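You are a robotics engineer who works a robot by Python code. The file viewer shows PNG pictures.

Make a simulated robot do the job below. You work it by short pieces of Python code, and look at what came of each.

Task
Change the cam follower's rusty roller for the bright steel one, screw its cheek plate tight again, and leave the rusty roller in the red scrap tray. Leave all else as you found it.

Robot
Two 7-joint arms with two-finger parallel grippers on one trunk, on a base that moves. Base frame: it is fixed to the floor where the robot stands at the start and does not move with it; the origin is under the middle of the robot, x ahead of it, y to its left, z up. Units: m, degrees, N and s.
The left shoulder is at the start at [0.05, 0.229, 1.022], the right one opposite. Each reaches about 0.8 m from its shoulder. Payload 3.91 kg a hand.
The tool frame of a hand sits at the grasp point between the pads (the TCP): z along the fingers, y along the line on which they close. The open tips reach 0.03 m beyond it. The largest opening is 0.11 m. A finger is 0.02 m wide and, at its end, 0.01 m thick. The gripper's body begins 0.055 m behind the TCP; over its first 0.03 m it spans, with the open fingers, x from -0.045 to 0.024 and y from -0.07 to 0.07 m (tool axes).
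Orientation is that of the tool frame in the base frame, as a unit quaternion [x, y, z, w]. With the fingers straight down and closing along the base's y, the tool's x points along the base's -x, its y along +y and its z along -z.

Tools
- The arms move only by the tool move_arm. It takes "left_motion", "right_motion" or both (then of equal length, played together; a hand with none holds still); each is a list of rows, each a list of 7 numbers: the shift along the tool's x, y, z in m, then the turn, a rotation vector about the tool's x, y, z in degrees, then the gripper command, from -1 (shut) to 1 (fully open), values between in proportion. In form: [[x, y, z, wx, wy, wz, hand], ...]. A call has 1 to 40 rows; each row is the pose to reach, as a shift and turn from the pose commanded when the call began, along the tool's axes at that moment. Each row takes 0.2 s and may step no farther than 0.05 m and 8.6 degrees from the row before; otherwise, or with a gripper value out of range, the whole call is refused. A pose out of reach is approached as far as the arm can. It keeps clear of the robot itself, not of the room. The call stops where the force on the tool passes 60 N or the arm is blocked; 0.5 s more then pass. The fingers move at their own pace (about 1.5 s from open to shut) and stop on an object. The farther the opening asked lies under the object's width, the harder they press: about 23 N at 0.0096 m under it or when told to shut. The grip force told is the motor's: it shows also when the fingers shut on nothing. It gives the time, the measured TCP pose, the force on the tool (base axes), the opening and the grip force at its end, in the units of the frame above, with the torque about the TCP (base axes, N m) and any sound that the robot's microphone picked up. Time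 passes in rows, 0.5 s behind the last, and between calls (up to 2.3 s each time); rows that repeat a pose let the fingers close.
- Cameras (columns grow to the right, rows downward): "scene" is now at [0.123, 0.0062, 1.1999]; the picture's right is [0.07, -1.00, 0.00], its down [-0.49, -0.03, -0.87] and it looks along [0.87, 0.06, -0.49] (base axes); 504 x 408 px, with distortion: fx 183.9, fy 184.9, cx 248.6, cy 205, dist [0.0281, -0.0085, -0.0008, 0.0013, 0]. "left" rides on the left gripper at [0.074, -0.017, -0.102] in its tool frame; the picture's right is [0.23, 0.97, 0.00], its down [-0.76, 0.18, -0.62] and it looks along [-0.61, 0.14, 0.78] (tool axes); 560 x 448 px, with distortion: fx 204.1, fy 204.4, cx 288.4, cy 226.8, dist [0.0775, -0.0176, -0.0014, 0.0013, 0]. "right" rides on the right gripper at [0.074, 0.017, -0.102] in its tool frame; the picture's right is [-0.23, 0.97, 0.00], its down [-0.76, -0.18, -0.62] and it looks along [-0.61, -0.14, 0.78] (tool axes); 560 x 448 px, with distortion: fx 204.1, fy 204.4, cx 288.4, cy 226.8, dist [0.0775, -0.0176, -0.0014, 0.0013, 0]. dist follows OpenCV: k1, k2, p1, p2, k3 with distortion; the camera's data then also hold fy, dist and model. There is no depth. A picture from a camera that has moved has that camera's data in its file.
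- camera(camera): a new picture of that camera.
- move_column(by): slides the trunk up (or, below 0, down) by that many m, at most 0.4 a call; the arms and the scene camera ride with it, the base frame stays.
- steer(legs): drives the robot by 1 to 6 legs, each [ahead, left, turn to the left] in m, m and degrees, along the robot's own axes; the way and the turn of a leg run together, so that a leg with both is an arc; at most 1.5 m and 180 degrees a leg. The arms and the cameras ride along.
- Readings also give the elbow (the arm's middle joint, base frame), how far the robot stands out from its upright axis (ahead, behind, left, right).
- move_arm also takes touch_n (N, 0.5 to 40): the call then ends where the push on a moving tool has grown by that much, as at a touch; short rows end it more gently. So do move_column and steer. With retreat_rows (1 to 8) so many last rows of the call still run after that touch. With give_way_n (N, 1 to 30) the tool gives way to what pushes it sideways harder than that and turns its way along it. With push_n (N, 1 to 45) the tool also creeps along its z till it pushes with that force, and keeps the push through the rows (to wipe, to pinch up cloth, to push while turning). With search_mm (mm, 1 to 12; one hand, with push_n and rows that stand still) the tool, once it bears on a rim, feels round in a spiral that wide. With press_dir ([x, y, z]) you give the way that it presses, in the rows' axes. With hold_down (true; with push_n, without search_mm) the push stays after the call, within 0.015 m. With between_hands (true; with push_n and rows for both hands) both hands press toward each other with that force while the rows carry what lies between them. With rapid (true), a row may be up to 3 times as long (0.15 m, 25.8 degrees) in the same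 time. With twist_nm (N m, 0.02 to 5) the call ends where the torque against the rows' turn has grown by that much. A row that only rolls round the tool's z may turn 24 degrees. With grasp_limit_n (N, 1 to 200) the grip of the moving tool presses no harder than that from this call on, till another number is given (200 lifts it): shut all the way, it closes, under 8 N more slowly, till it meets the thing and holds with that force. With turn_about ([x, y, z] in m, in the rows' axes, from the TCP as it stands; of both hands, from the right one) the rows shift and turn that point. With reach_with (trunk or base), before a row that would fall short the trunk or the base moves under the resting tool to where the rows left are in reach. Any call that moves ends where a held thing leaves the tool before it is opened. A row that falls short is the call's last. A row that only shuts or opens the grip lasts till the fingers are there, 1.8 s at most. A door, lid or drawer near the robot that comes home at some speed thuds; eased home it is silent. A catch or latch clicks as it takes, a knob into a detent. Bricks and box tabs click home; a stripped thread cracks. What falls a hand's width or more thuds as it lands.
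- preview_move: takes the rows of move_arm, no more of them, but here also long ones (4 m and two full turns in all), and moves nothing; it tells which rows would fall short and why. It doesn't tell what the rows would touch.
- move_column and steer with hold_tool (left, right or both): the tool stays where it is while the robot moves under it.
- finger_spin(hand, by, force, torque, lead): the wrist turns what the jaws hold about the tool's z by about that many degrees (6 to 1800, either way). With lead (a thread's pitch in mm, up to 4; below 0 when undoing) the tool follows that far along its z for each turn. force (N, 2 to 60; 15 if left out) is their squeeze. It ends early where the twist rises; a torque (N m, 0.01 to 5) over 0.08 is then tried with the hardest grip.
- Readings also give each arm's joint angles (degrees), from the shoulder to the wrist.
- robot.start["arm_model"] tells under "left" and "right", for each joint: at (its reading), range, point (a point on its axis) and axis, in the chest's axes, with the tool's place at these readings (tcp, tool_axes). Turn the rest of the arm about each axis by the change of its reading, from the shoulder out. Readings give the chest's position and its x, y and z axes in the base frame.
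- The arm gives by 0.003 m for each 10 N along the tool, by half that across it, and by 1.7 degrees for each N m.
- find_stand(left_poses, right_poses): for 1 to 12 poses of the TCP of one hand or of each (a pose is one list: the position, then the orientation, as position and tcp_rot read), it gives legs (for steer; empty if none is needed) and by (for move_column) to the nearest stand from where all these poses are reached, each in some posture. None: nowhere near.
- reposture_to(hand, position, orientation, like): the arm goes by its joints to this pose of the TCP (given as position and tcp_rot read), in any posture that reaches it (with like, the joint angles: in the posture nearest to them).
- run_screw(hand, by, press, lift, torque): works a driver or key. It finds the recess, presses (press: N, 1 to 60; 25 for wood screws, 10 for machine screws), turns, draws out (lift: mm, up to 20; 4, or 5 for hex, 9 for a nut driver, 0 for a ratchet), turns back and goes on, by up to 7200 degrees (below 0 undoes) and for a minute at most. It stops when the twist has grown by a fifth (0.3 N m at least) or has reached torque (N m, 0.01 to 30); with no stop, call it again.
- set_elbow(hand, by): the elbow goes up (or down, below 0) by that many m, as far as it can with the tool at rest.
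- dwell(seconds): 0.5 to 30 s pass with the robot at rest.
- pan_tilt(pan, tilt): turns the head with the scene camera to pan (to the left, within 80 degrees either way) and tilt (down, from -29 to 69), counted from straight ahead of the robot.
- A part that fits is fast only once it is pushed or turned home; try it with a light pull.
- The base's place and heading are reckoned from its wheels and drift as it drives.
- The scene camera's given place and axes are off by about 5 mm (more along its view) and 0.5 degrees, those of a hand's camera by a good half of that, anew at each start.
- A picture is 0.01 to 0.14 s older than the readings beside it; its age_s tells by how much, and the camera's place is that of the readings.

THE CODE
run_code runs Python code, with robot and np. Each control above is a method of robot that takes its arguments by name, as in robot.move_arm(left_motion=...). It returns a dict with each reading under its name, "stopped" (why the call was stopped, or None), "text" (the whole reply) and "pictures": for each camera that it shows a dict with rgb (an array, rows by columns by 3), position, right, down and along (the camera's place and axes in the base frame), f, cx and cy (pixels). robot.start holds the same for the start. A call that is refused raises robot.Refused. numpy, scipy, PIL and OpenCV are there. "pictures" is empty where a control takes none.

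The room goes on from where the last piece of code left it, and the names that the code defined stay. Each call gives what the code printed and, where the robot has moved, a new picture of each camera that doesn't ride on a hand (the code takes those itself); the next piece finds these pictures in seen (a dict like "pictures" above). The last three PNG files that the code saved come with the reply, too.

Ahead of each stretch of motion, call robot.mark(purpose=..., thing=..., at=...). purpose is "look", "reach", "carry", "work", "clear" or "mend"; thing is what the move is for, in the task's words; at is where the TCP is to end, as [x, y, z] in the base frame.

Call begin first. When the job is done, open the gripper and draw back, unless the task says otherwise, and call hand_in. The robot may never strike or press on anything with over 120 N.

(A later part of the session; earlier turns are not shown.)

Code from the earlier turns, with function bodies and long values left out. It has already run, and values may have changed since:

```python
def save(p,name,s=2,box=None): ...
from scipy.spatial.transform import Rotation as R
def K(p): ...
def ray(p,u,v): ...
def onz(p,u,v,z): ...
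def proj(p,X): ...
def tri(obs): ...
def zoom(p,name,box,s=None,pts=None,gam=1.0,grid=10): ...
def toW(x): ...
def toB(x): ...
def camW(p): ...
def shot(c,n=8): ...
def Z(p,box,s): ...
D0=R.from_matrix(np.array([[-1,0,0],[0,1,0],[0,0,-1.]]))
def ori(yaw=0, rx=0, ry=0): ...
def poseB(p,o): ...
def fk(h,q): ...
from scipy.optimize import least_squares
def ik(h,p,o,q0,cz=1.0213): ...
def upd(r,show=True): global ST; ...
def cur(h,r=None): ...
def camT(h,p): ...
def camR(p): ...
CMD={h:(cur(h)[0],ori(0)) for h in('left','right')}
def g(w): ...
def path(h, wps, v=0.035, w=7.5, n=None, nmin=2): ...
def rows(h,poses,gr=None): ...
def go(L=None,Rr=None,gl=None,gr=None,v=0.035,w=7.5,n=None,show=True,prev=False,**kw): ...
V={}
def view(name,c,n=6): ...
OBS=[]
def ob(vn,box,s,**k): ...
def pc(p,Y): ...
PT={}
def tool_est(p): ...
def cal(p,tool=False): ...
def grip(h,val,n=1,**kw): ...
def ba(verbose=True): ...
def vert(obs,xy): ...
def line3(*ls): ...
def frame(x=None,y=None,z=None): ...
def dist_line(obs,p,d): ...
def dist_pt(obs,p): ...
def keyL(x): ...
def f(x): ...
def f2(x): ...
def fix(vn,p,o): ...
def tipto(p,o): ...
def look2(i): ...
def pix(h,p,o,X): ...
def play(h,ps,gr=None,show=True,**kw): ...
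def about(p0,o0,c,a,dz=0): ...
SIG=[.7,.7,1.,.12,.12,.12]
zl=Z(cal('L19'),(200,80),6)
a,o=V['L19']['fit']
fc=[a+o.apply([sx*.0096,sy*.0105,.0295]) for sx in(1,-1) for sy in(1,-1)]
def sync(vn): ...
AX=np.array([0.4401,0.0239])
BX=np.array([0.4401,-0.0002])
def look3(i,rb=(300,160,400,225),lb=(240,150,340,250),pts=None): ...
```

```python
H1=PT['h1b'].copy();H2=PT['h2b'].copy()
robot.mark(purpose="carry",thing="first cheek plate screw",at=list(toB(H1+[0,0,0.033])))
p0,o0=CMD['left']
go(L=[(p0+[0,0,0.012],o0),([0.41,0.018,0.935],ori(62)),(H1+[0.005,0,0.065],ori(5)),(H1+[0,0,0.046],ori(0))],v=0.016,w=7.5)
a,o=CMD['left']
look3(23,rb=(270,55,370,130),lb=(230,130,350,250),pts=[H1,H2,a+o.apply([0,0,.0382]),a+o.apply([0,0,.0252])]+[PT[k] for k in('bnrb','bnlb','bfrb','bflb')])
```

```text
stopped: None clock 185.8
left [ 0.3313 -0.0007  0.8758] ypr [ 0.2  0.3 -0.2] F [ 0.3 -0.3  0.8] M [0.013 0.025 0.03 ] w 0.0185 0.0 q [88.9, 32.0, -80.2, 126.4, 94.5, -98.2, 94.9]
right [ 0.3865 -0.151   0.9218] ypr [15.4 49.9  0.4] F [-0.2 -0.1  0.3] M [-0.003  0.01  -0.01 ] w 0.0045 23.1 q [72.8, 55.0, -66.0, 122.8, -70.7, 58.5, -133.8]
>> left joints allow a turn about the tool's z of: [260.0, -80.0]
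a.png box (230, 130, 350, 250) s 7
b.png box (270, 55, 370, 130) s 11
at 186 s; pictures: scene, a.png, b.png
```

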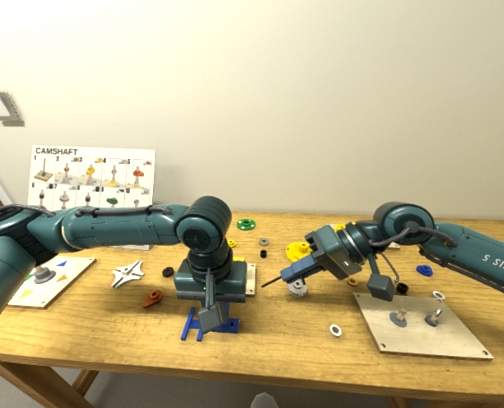

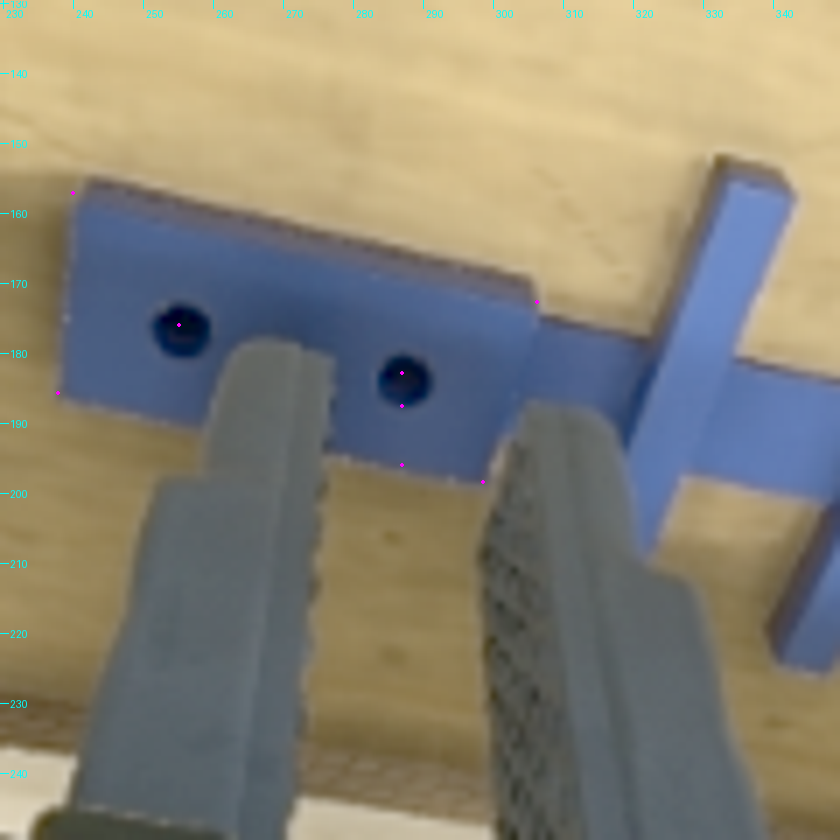

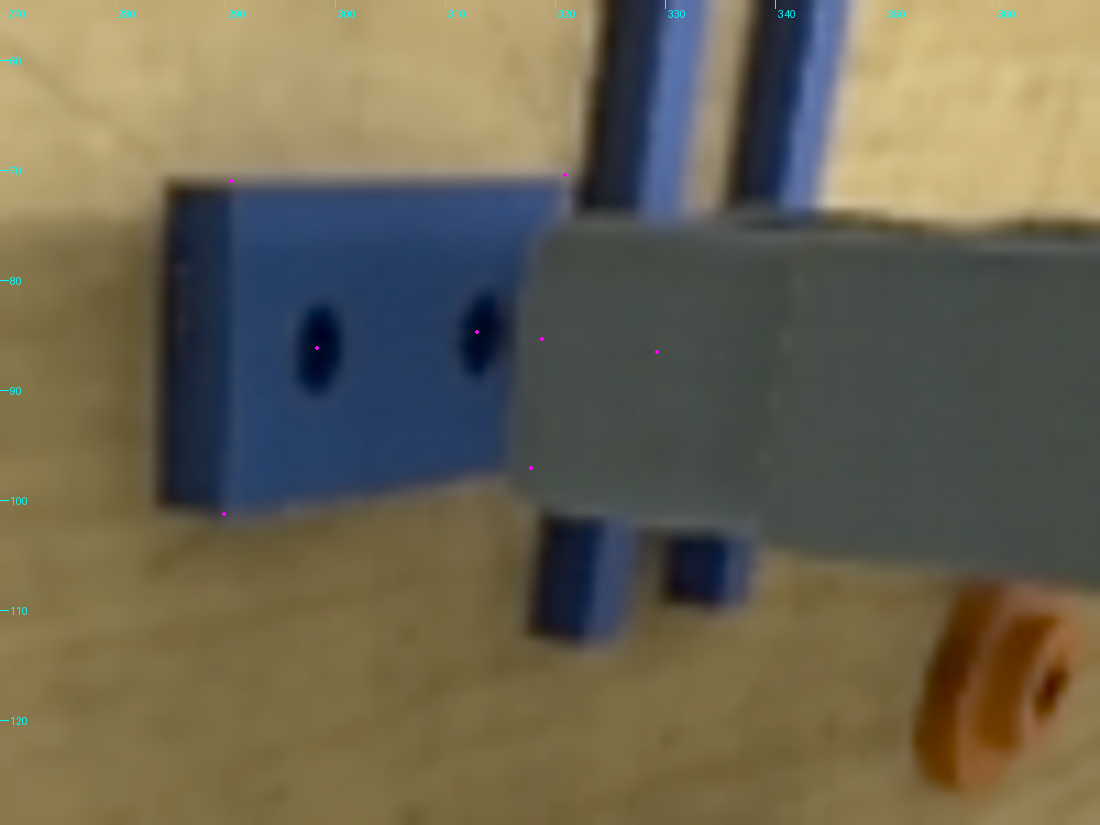

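```python
zoom(cal('R23'),'b.png',(300,160,400,225),11,gam=0.6,pts=[PT['A'],PT['B']])
save(V['R23'],'r.png');save(V['L23'],'l.png')
```

```text
b.png box (300, 160, 400, 225) s 11
at 186 s; pictures: b.png, r.png, l.png
```

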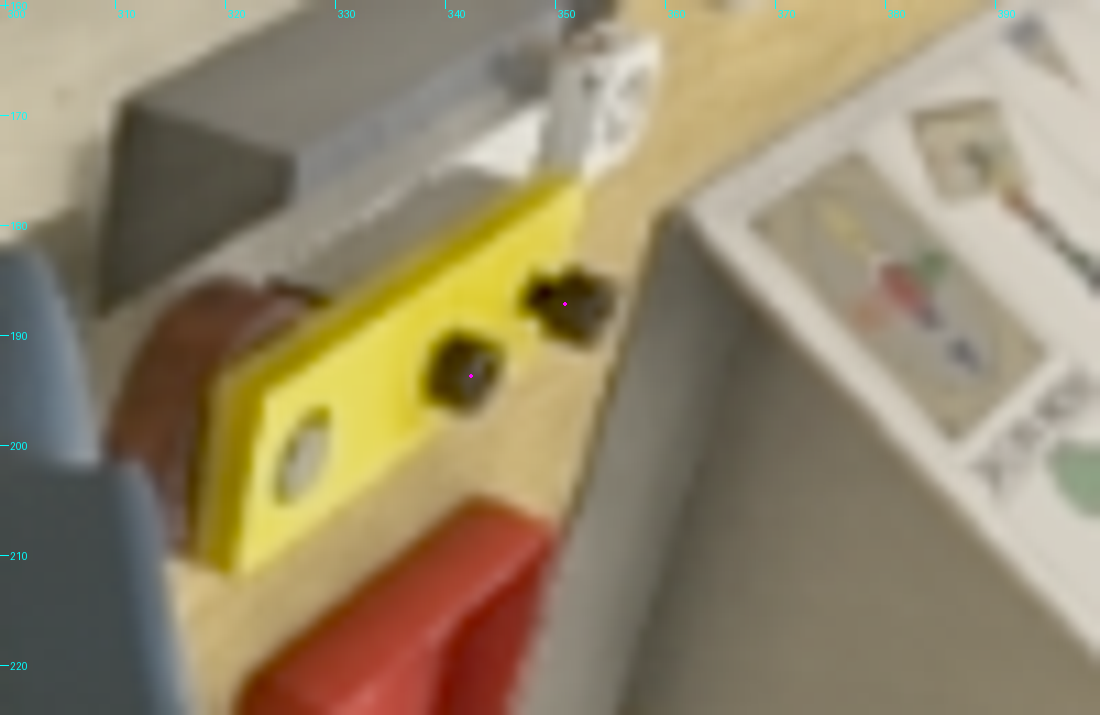

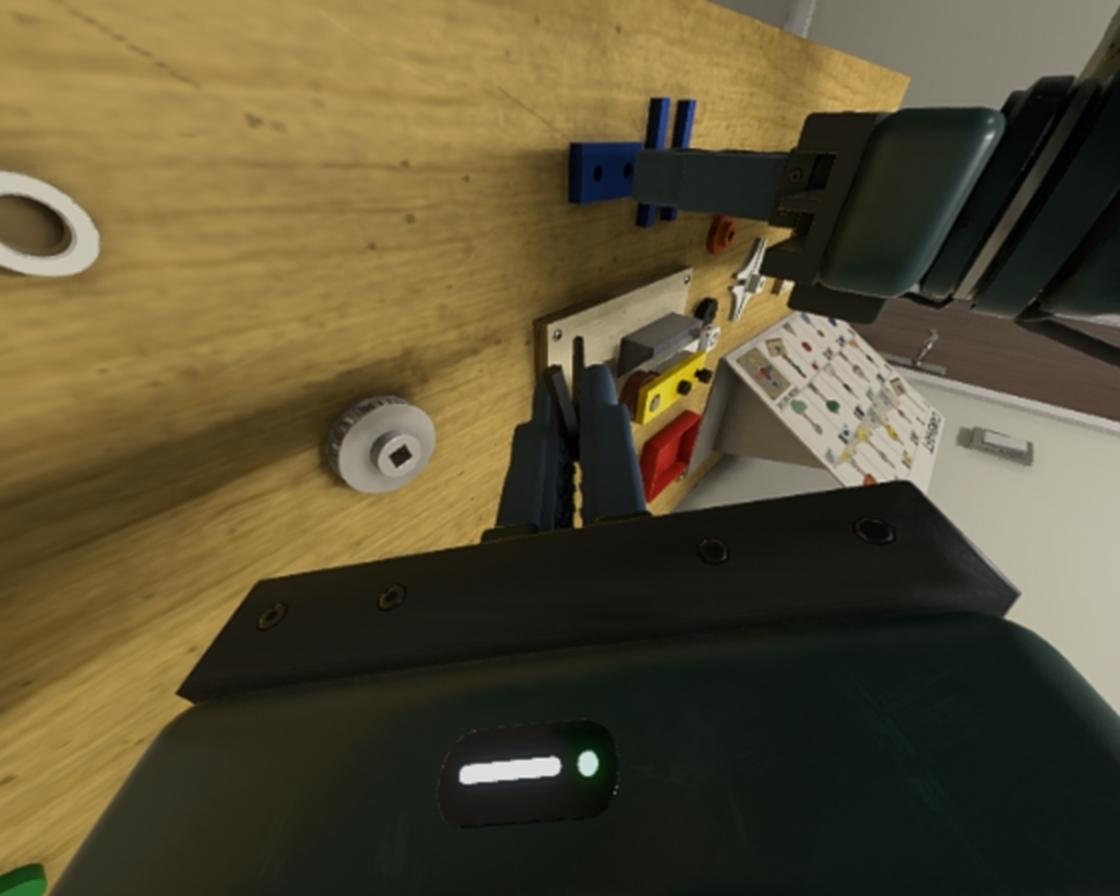

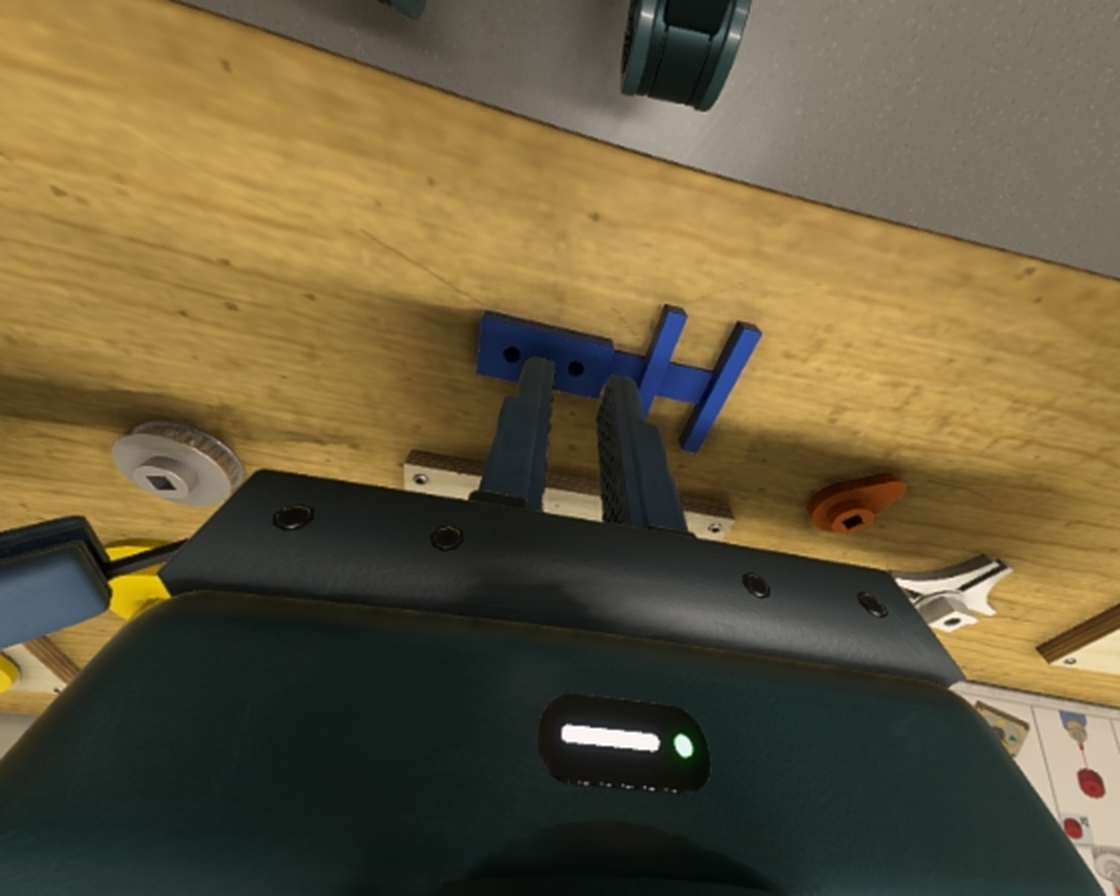

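```python
def loc(vn,box,s,**k):
    p=V[vn];h=p['cam'];a0,o0=tool_est(p)
    X=np.array([PT[n] for n in k]);U=np.array([[box[0]+x/s-.5,box[1]+y/s-.5] for x,y in k.values()])
    def f(x): return np.r_[((pix(h,a0+x[:3]*1e-3,R.from_rotvec(x[3:],degrees=True)*o0,X)-U)/.3).ravel(),x/SIG]
    r=least_squares(f,np.zeros(6),loss='soft_l1',f_scale=2.);x=r.x
    p['fit']=(a0+x[:3]*1e-3,R.from_rotvec(x[3:],degrees=True)*o0);ob(vn,box,s,**k)
    print(vn,p['fit'][0],'d',x.round(2),'res',(r.fun[:-6]*.3).round(1),'cmd',p['cmd'][0])
loc('L23',(230,130),7,h2b=(181,331),h1b=(404,381),bfrb=(60,398),bflb=(485,487),bnlb=(540,303))
sync('L23')
robot.mark(purpose="mend",thing="first cheek plate screw",at=list(toB([*AX,0.9186])))
go(L=[([0.35,0.003,0.925],ori(-25)),([0.42,0.02,0.942],ori(-90)),([*AX,0.933],ori(-100))],gl=g(0.018),v=0.025,w=8)
look3(24,lb=(230,110,350,240),pts=[PT['A']+[0,0,.003]]+[PT[k] for k in('B','pin','sn','sf','pl_nl','pl_fl')])
```

```text
L23 [ 0.331  -0.0009  0.8748] d [-0.28 -0.32 -0.5   0.01  0.01 -0.03] res [-0.1 -0.1  0.  -0.4 -0.  -0.   0.1 -0.  -0.   0.6] cmd [ 0.33   -0.0017  0.8748]
sync left [ 0.331  -0.0009  0.8748] [ 0.16  0.21 -0.17]
stopped: None clock 189.0
left [0.4399 0.0238 0.9334] ypr [-100.    0.    0.] F [-0.  -0.9 -0.3] M [-0.025  0.013  0.01 ] w 0.0185 0.1 q [98.5, 32.6, -82.1, 103.2, 99.9, -100.4, -27.8]
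right [ 0.3865 -0.151   0.9218] ypr [15.4 49.9  0.4] F [-0.4  0.7 -0.1] M [-0.01  -0.003 -0.03 ] w 0.0045 22.9 q [72.9, 55.0, -65.9, 122.8, -70.6, 58.5, -133.7]
>> left joints allow a turn about the tool's z of: [140.0, -200.0]
a.png box (230, 110, 350, 240) s 7
b.png box (300, 160, 400, 225) s 11
at 189 s; pictures: scene, a.png, b.png
```

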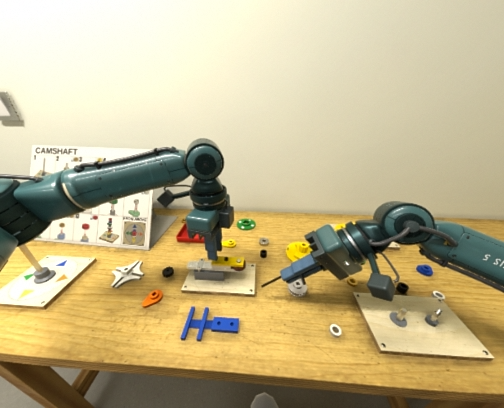

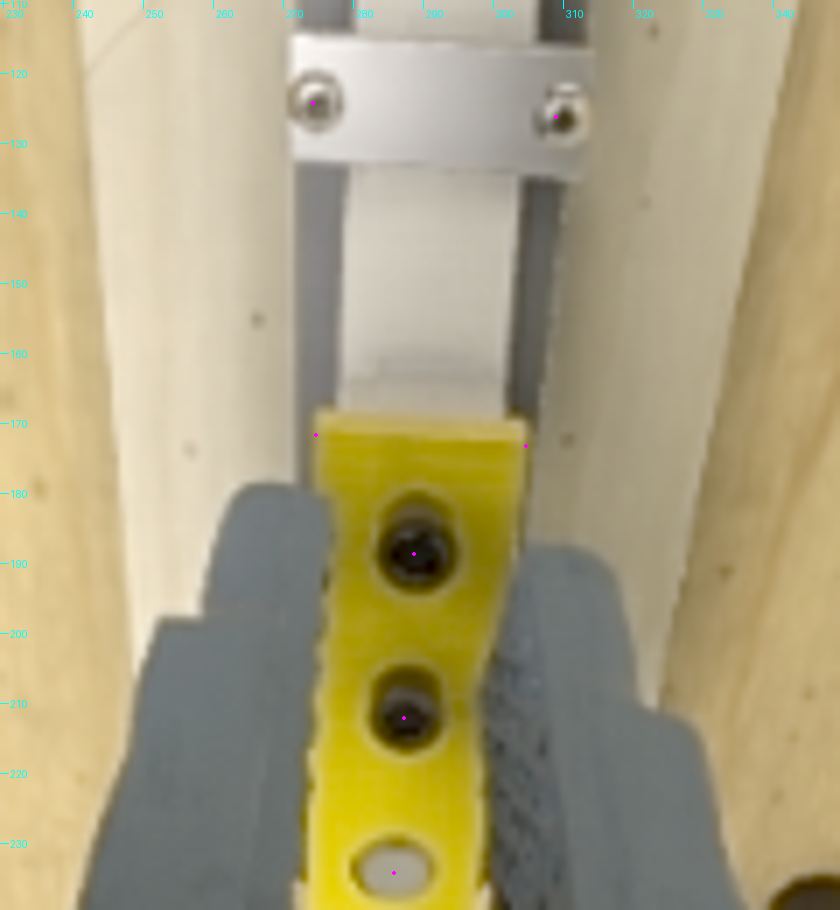

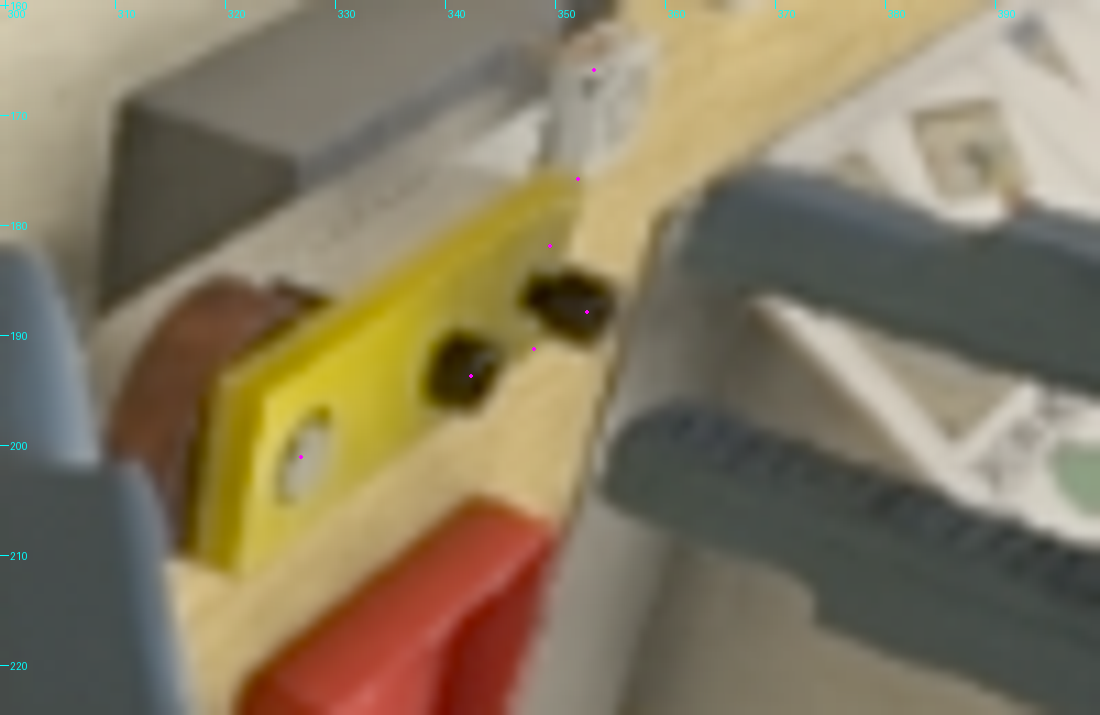

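```python
loc('L24',(230,110),7,sn=(315,101),sf=(562,115),pin=(393,870),pl_nl=(316,431),pl_fl=(527,442))
sync('L24')
go(L=[([*AX,0.918],ori(-100))],v=0.007,show=False)
grip('left',-1,grasp_limit_n=15)
robot.mark(purpose="carry",thing="first cheek plate screw",at=list(toB(H1+[0,0,0.033])))
go(L=[([*AX,0.929],ori(-100))],v=0.004,touch_n=5)
if not ST['stopped']:
    go(L=[([0.425,0.021,0.936],ori(-100)),(H1+[0.035,0.005,0.09],ori(-100)),(H1+[0,0,0.056],ori(-100)),(H1+[0,0,0.043],ori(-100))],v=0.02)
    a,o=CMD['left']
    look3(25,rb=(270,55,370,130),lb=(230,120,350,250),pts=[H1,H2,a+o.apply([0,0,.0374]),a+o.apply([0,0,.0244])]+[PT[k] for k in('bnrb','bnlb','bfrb','bflb')])
```

```text
L24 [0.4394 0.0238 0.9338] d [-0.13 -0.23  0.3  -0.    0.02  0.08] res [-0.  -0.1 -0.5 -0.1  0.2 -0.   0.2  0.2  0.1  0.2] cmd [0.4401 0.0239 0.933 ]
sync left [0.4394 0.0238 0.9338] [-99.84   0.     0.02]
stopped: None clock 191.2
left [0.4401 0.0232 0.9167] ypr [-99.8   0.1  -0.2] F [ 0.  -0.1  0.7] M [-0.05   0.026  0.   ] w 0.0088 15.5 q [96.7, 32.9, -83.0, 104.2, 97.9, -98.9, -27.4]
right [ 0.3865 -0.151   0.9217] ypr [15.4 49.9  0.4] F [ 0.3 -0.1 -0.7] M [-0.007 -0.044 -0.03 ] w 0.0045 22.9 q [72.9, 55.0, -65.9, 122.8, -70.6, 58.5, -133.7]
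>> left joints allow a turn about the tool's z of: [140.0, -200.0]
stopped: None clock 192.5
left [0.44   0.0238 0.9289] ypr [-99.8   0.1  -0.2] F [-0.1  0.2  0.2] M [-0.006  0.019 -0.02 ] w 0.0088 15.6 q [97.8, 32.6, -82.1, 103.4, 99.1, -100.2, -27.6]
right [ 0.3865 -0.151   0.9218] ypr [15.4 49.9  0.4] F [0.6 0.3 0. ] M [-0.003  0.01  -0.01 ] w 0.0045 23.0 q [72.9, 55.0, -65.9, 122.8, -70.6, 58.5, -133.7]
>> left joints allow a turn about the tool's z of: [140.0, -200.0]
stopped: None clock 194.7
left [ 0.3291 -0.003   0.8711] ypr [-99.8   0.1   0.1] F [ 0.5  0.1 -0.6] M [-0.012  0.038  0.   ] w 0.0088 15.9 q [93.2, 32.4, -85.4, 126.5, 96.1, -93.5, -5.3]
right [ 0.3865 -0.151   0.9218] ypr [15.4 49.9  0.4] F [ 0.1 -0.2 -0.4] M [-0.004 -0.022  0.01 ] w 0.0045 23.2 q [72.9, 55.0, -65.9, 122.8, -70.6, 58.5, -133.7]
>> left joints allow a turn about the tool's z of: [160.0, -180.0]
a.png box (230, 120, 350, 250) s 7
b.png box (270, 55, 370, 130) s 11
at 195 s; pictures: scene, a.png, b.png
```

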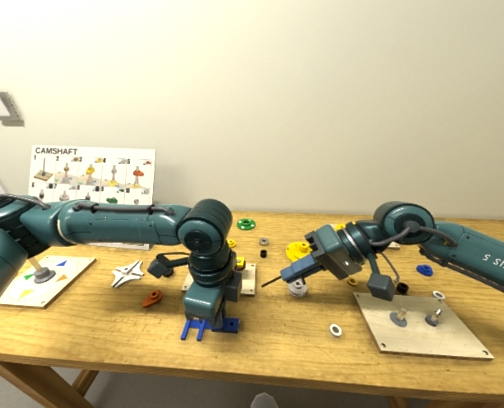

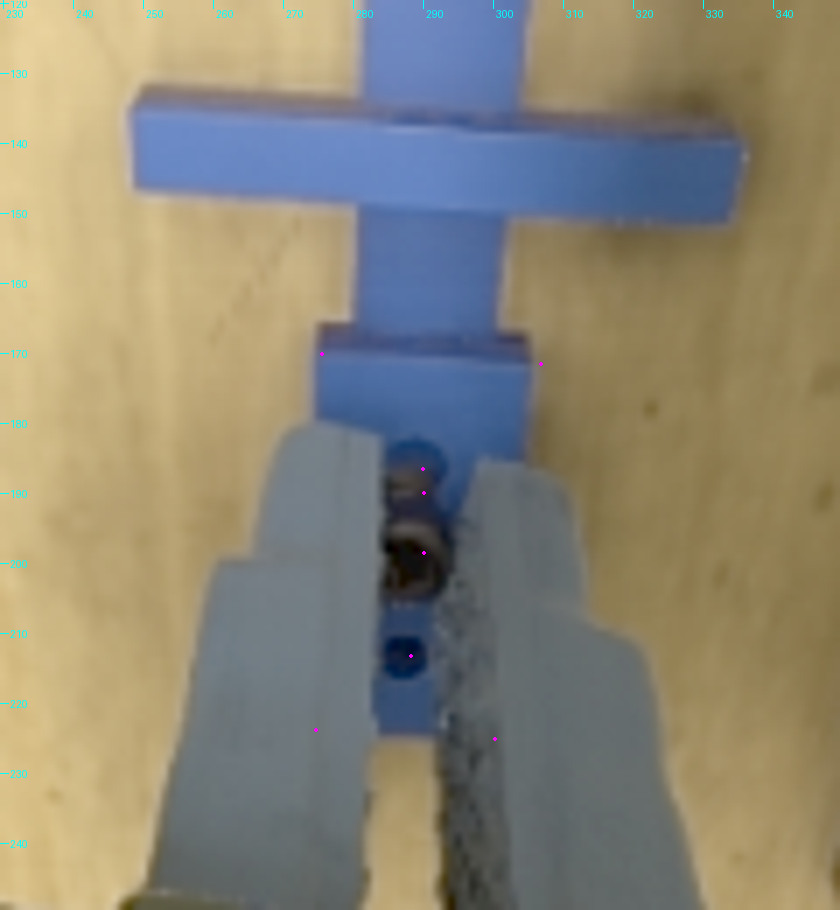

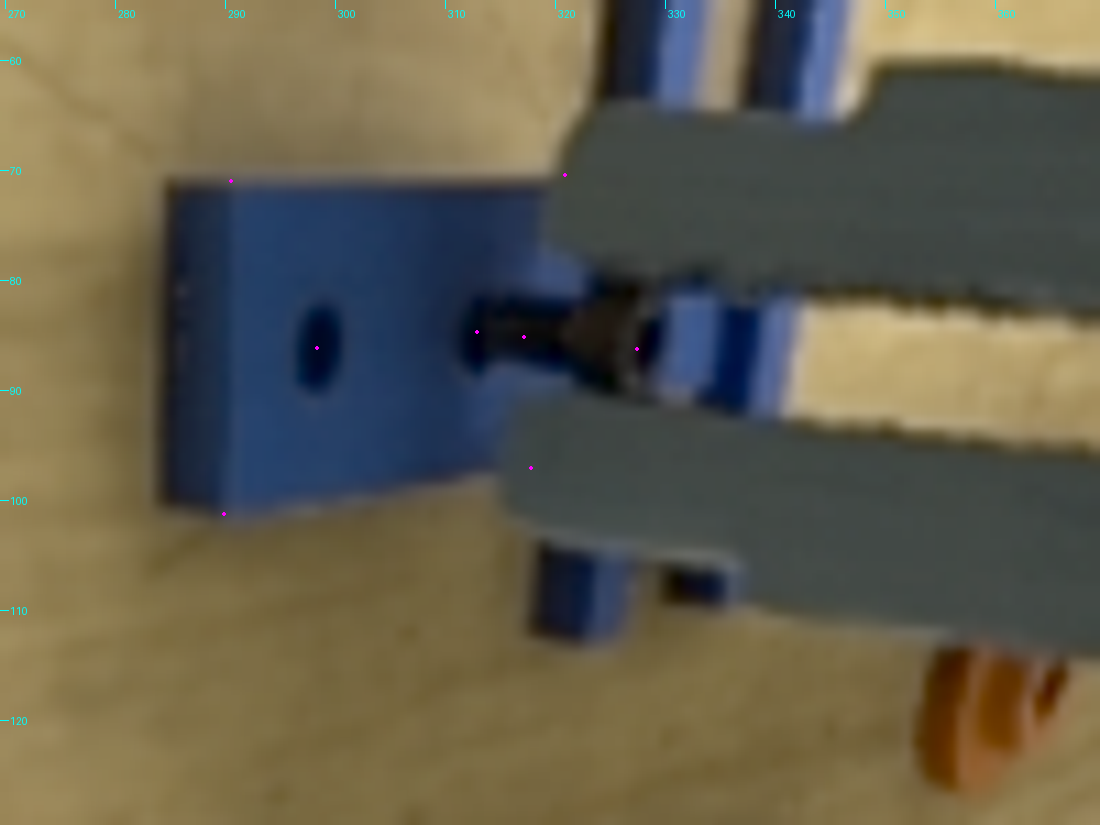

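```python
loc('L25',(230,120),7,h2b=(404,657),bnlb=(316,350),bflb=(533,361),r2nrb=(133,188),r2frb=(734,226))
zt_=Z(cal('L25',True),(230,120),7);hs=onz(*zt_(415,566),0.0244);print('head in tool',hs)
sync('L25')
o=ori(-100);off=o.apply([hs[0]*.5,0,0])
go(L=[(H1-off+[0,0,0.040],o),(H1-off+[0,0,0.0305],o)],v=0.0012,touch_n=2.5)
a,o=CMD['left']
look3(26,rb=(270,55,370,130),lb=(230,120,350,250),pts=[H1,H2,a+o.apply([0,0,.0374]),a+o.apply([0,0,.0244])]+[PT[k] for k in('bnrb','bnlb','bfrb','bflb')])
```

```text
L25 [ 0.3295 -0.0033  0.8698] d [ 0.81 -0.67 -1.13 -0.03  0.02  0.12] res [ 0.1 -0.  -0.2  0.2  0.4  0.1  0.3  0.3 -0.5 -0.9] cmd [ 0.33   -0.0017  0.8718]
head in tool [-0.0012  0.0008  0.0244]
sync left [ 0.3295 -0.0033  0.8698] [-99.7    0.02   0.15]
stopped: stopped in row 7 (left hand): the force on the tool changed by as much as was asked; the commanded pose now lies on the row's line, as far along as the tool got clock 196.6
left [ 0.3304 -0.0002  0.8686] ypr [-99.8   0.1   0.1] F [-0.3  0.2 -0.5] M [-0.035 -0.021  0.   ] w 0.0088 15.0 q [92.9, 33.0, -85.5, 126.6, 95.7, -93.4, -5.8]
right [ 0.3865 -0.151   0.9217] ypr [15.4 49.9  0.4] F [-0.4  0.2 -1.2] M [ 0.006 -0.019  0.04 ] w 0.0045 23.0 q [72.9, 55.0, -65.9, 122.8, -70.6, 58.5, -133.7]
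>> left joints allow a turn about the tool's z of: [160.0, -180.0]
>> stopped in row 7 (left hand): the force on the tool changed by as much as was asked; the commanded pose now lies on the row's line, as far along as the tool got
a.png box (230, 120, 350, 250) s 7
b.png box (270, 55, 370, 130) s 11
at 197 s; pictures: scene, a.png, b.png
```

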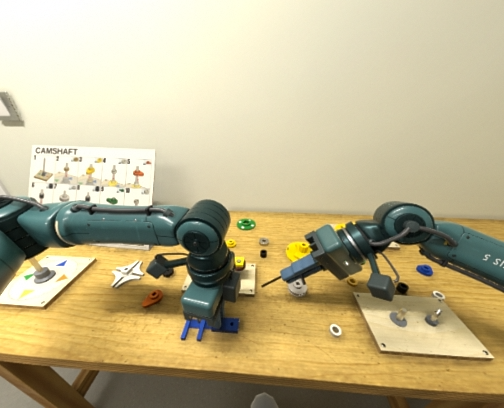

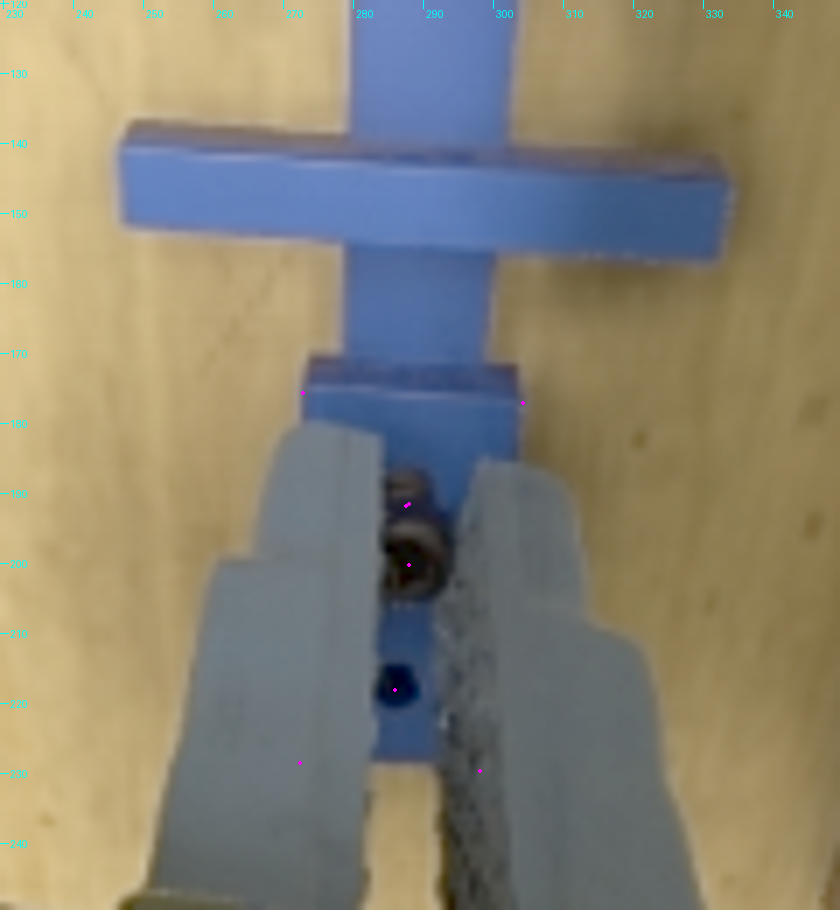

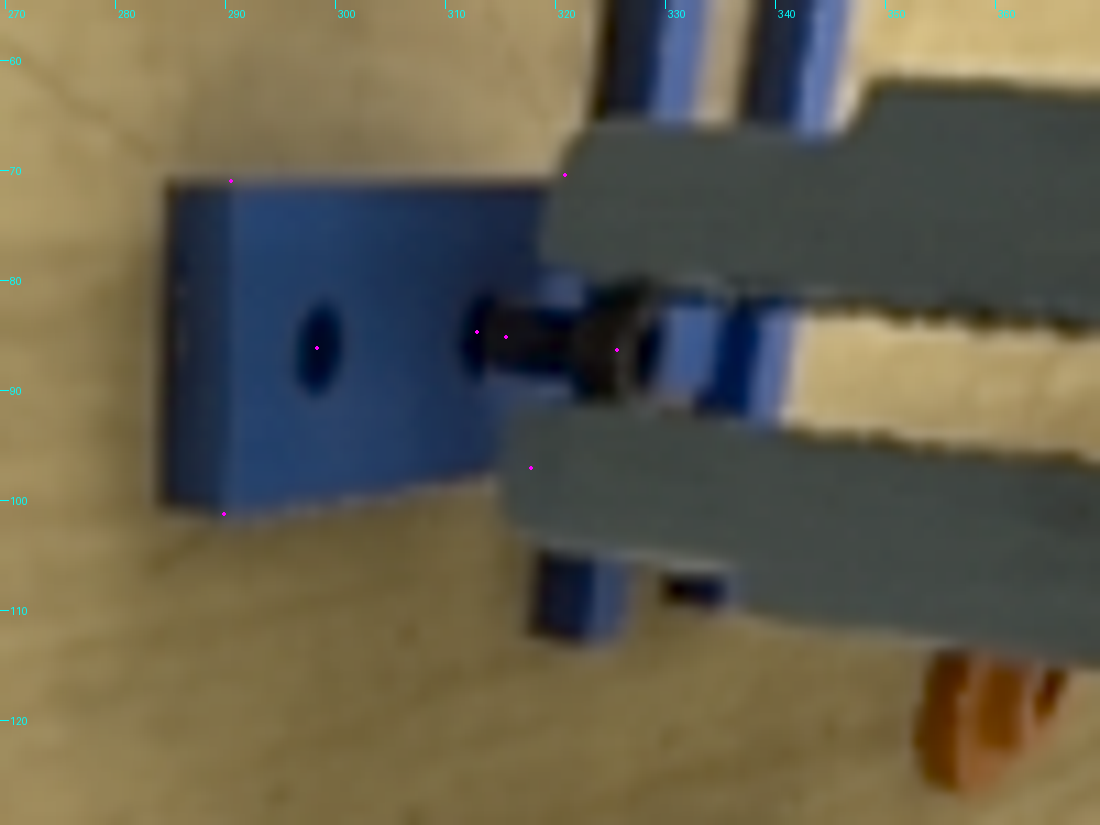

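```python
loc('L26',(230,120),7,h2b=(396,685),bnlb=(304,383),bflb=(522,395),r2nrb=(123,226),r2frb=(724,263))
a,o=V['L26']['fit'];print('hole in tool',o.inv().apply(H1-a))
def circ(c,r,o=R.identity(),n=16): return [np.array(c)+o.apply([r*np.cos(t),r*np.sin(t),0]) for t in np.arange(n)*2*np.pi/n]
print(onz(*zt_(406,467),0.038),onz(*zt_(412,602),0.025))
zoom(cal('L26',True),'a.png',(270,175,305,228),20,gam=0.5,pts=circ([0,0,.038],.0025)+circ([0,0,.025],.00425))
zoom(cal('L25'),'c.png',(270,175,305,228),20,gam=0.5,pts=circ(H1,.003)+circ(H2,.003))
zoom(cal('R26'),'b.png',(290,72,340,98),22,gam=0.45,pts=circ(H1,.003)+circ(H2,.003)+circ(a+o.apply([0,0,.038]),.0025)+circ(a+o.apply([0,0,.025]),.00425))
```

```text
L26 [ 0.3304 -0.0004  0.8676] d [-0.03 -1.06 -0.5  -0.04  0.04  0.11] res [-0.   0.1 -0.   0.3  0.4  0.1  0.2  0.2 -0.8 -0.9] cmd [ 0.3304 -0.0002  0.8686]
hole in tool [-0.0014 -0.0001  0.0388]
[ 0.0029 -0.0012  0.038 ] [-0.0059  0.0016  0.025 ]
a.png box (270, 175, 305, 228) s 20
c.png box (270, 175, 305, 228) s 20
b.png box (290, 72, 340, 98) s 22
at 197 s; pictures: a.png, c.png, b.png
```

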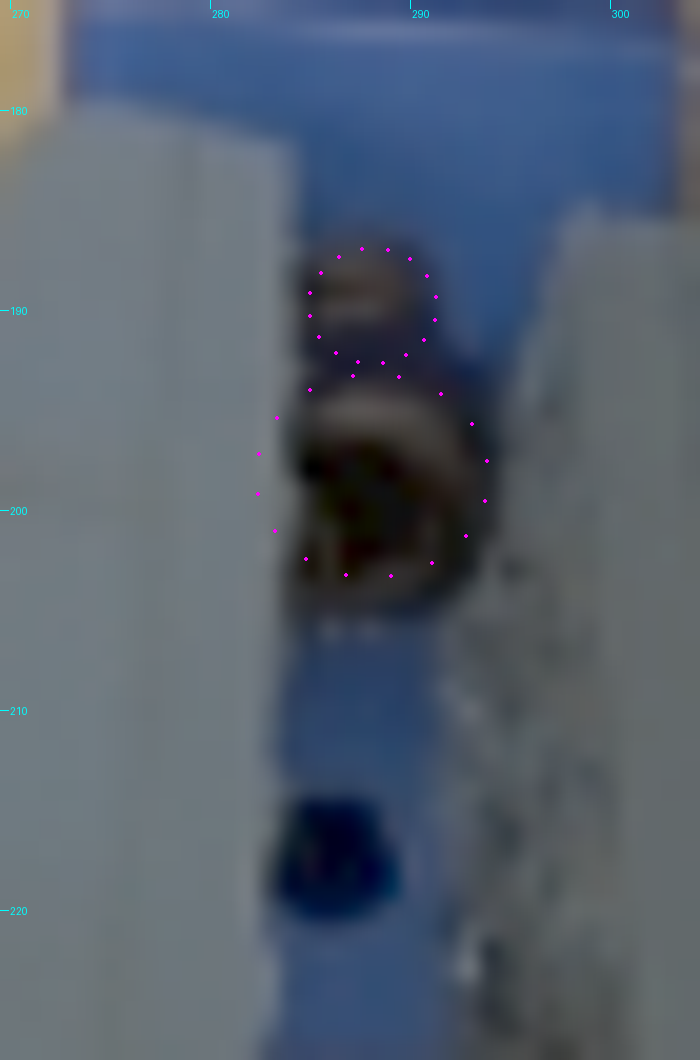

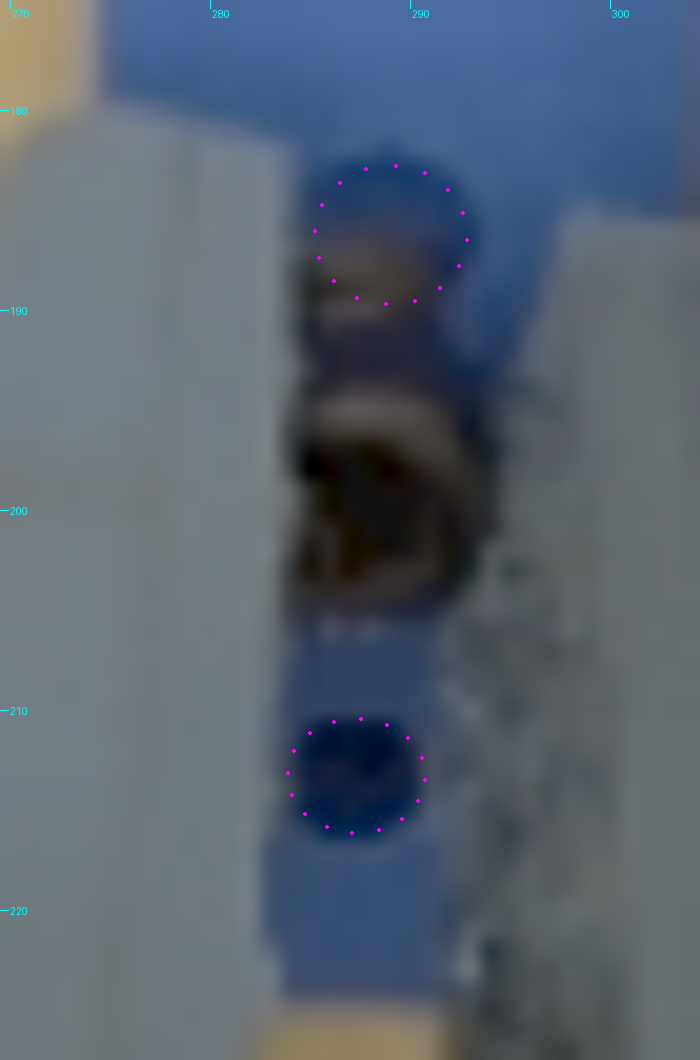

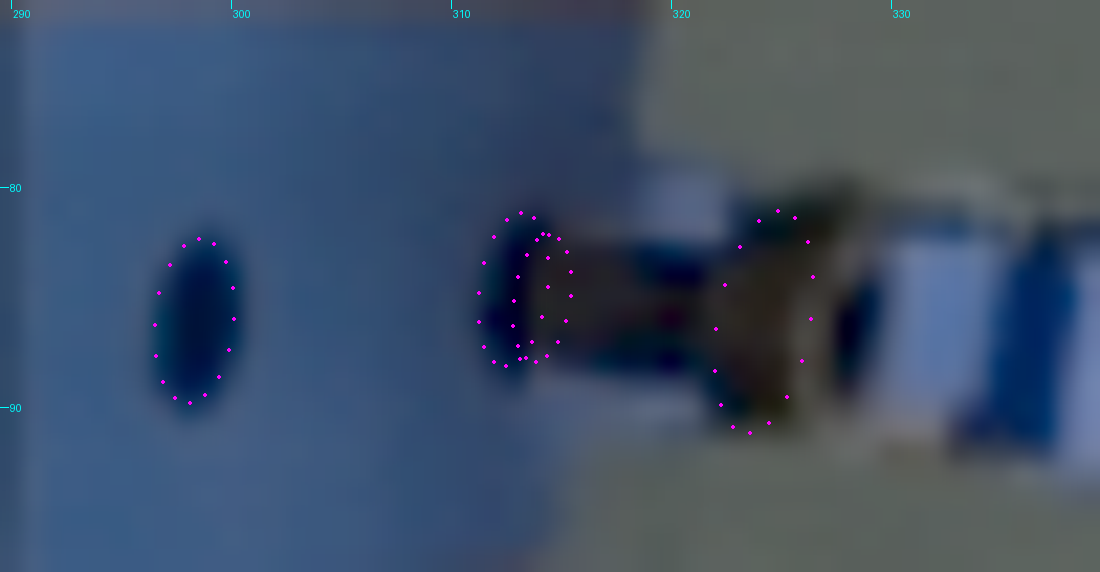

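```python
sync('L26');p0,o=CMD['left'];p1=p0+o.apply([-0.0017,0,0])
ps=[(p1+[0,0,0.0002],o)]+[(p1-[0,0,d],o) for d in np.arange(0.0005,0.0095,0.001)]
play('left',ps,touch_n=2.5)
look3(27,rb=(280,65,350,105),lb=(230,120,350,250))
```

```text
sync left [ 0.3304 -0.0004  0.8676] [-99.71   0.     0.12]
stopped: stopped in row 10 (left hand): the force on the tool changed by as much as was asked; the commanded pose now lies on the row's line, as far along as the tool got clock 199.1
left [ 0.3299 -0.0018  0.8628] ypr [-99.8   0.1   0.1] F [ 0.9 -0.3  0.2] M [-0.007 -0.013  0.   ] w 0.0088 15.7 q [92.2, 32.8, -86.1, 126.8, 94.7, -93.0, -5.4]
right [ 0.3865 -0.151   0.9217] ypr [15.4 49.9  0.4] F [-0.2 -0.7 -0.6] M [ 0.003 -0.01  -0.01 ] w 0.0045 22.9 q [72.9, 55.0, -65.9, 122.8, -70.6, 58.5, -133.7]
>> left joints allow a turn about the tool's z of: [160.0, -180.0]
>> stopped in row 10 (left hand): the force on the tool changed by as much as was asked; the commanded pose now lies on the row's line, as far along as the tool got
a.png box (230, 120, 350, 250) s 7
b.png box (280, 65, 350, 105) s 15
at 199 s; pictures: scene, a.png, b.png
```

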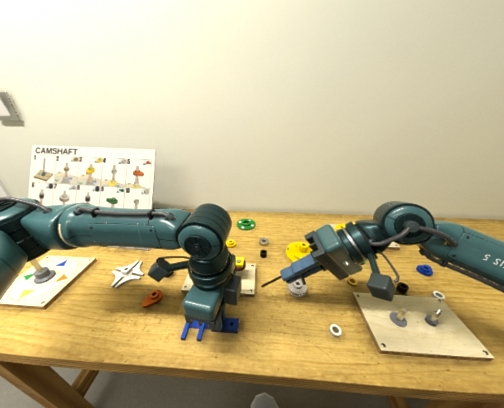

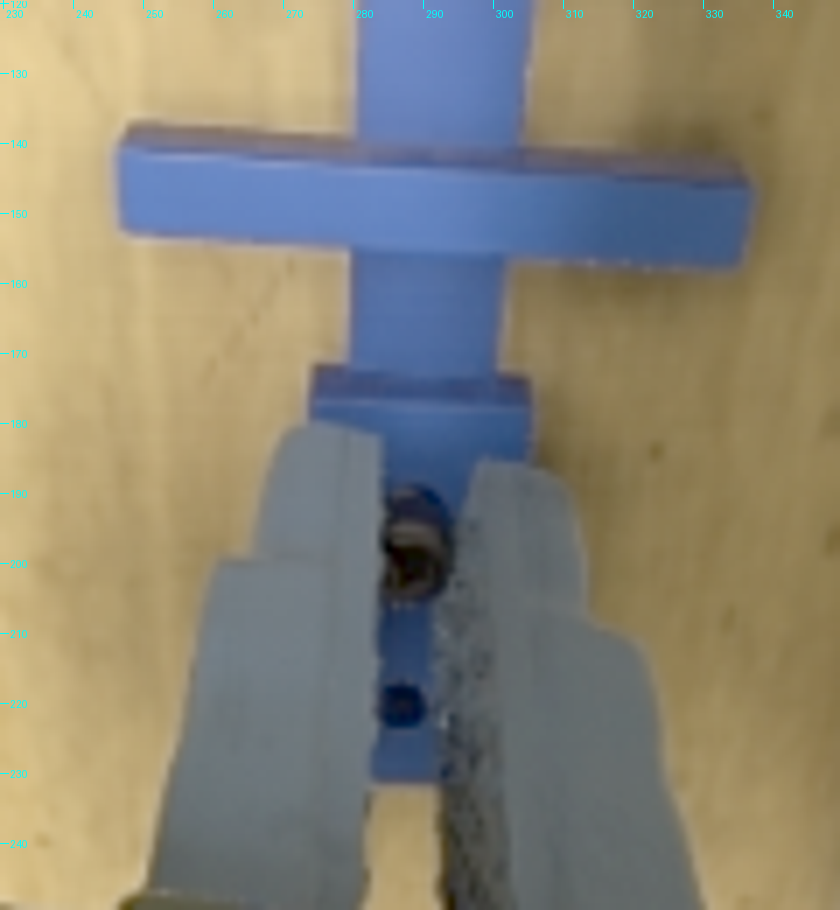

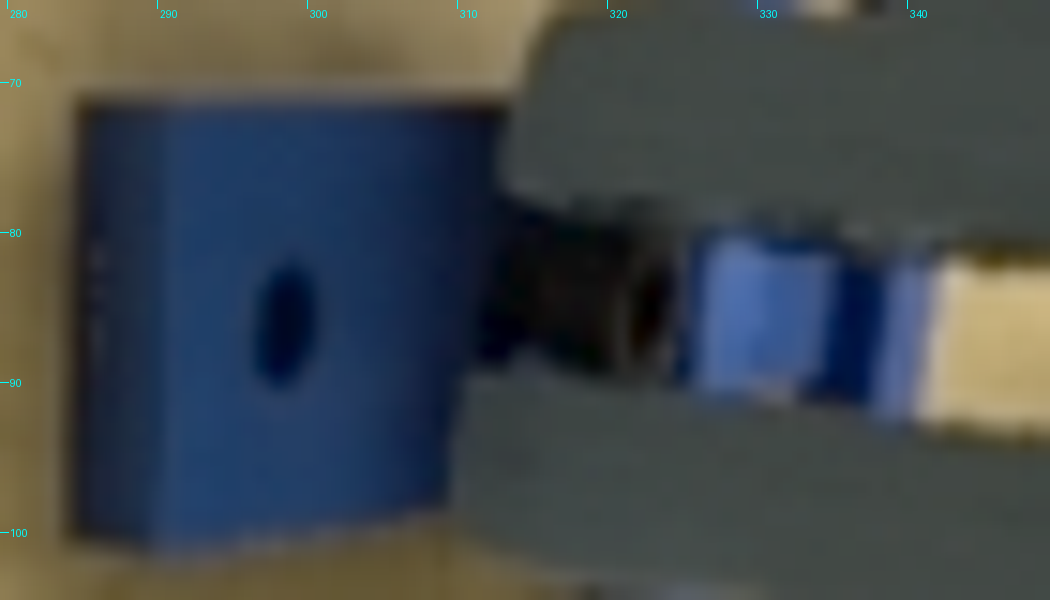

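```python
loc('L27',(230,120),7,h2b=(402,706),bnlb=(310,396),bflb=(535,408),r2nrb=(121,233),r2frb=(746,271));sync('L27')
PLACE1=CMD['left']
def release(h,w,up=0.014,n=2):
    p0,o=CMD[h];ps=[(p0,o)]*n+[(p0-o.apply([0,0,up*f]),o) for f in(.1,.45,1)];return ps
robot.mark(purpose="clear",thing="first cheek plate screw",at=list(toB(CMD['left'][0]+[0,0,.03])))
grip('left',g(0.019))
robot.mark(purpose="reach",thing="second cheek plate screw",at=list(toB([*BX,0.9165])))
go(L=[(PLACE1[0]+[0,0,0.028],ori(-100)),([0.36,-0.001,0.925],ori(-110)),([0.425,0,0.94],ori(-130)),([*BX,0.930],ori(-135))],v=0.022)
look3(28,rb=(280,65,400,225),lb=(220,90,380,250),pts=[PT[k] for k in('B','pin','sn','sf','pl_nl','pl_fl','fr')])
```

```text
L27 [ 0.3296 -0.0018  0.8616] d [ 0.04 -0.68 -1.2  -0.03  0.04  0.13] res [ 0.1 -0.  -0.2  0.3  0.4  0.1  0.2  0.2 -0.8 -0.9] cmd [ 0.3299 -0.0018  0.8628]
sync left [ 0.3296 -0.0018  0.8616] [-99.67   0.01   0.16]
stopped: None clock 199.8
left [ 0.3299 -0.0018  0.8628] ypr [-99.8   0.1   0.1] F [ 1.1 -0.4  0.1] M [-0.003  0.01  -0.04 ] w 0.0189 0.1 q [92.2, 32.8, -86.1, 126.8, 94.7, -93.0, -5.4]
right [ 0.3865 -0.151   0.9218] ypr [15.4 49.9  0.4] F [ 0.3  1.4 -0.7] M [ 0.007  0.013 -0.03 ] w 0.0045 23.1 q [72.9, 55.0, -65.9, 122.8, -70.6, 58.5, -133.7]
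>> left joints allow a turn about the tool's z of: [160.0, -180.0]
stopped: None clock 202.1
left [0.4408 0.0005 0.9323] ypr [-135.5    0.     0.2] F [-0.2 -0.5  0.9] M [-0.011 -0.066  0.05 ] w 0.0189 0.0 q [96.5, 28.1, -80.0, 100.8, 98.4, -101.8, -61.1]
right [ 0.3864 -0.1511  0.9217] ypr [15.4 49.9  0.4] F [ 0.  -0.8 -0.5] M [0.02  0.038 0.   ] w 0.0045 22.8 q [73.0, 55.0, -65.9, 122.7, -70.5, 58.6, -133.6]
>> left joints allow a turn about the tool's z of: [110.0, -260.0]
a.png box (220, 90, 380, 250) s 5
b.png box (280, 65, 400, 225) s 9
at 202 s; pictures: scene, a.png, b.png
```

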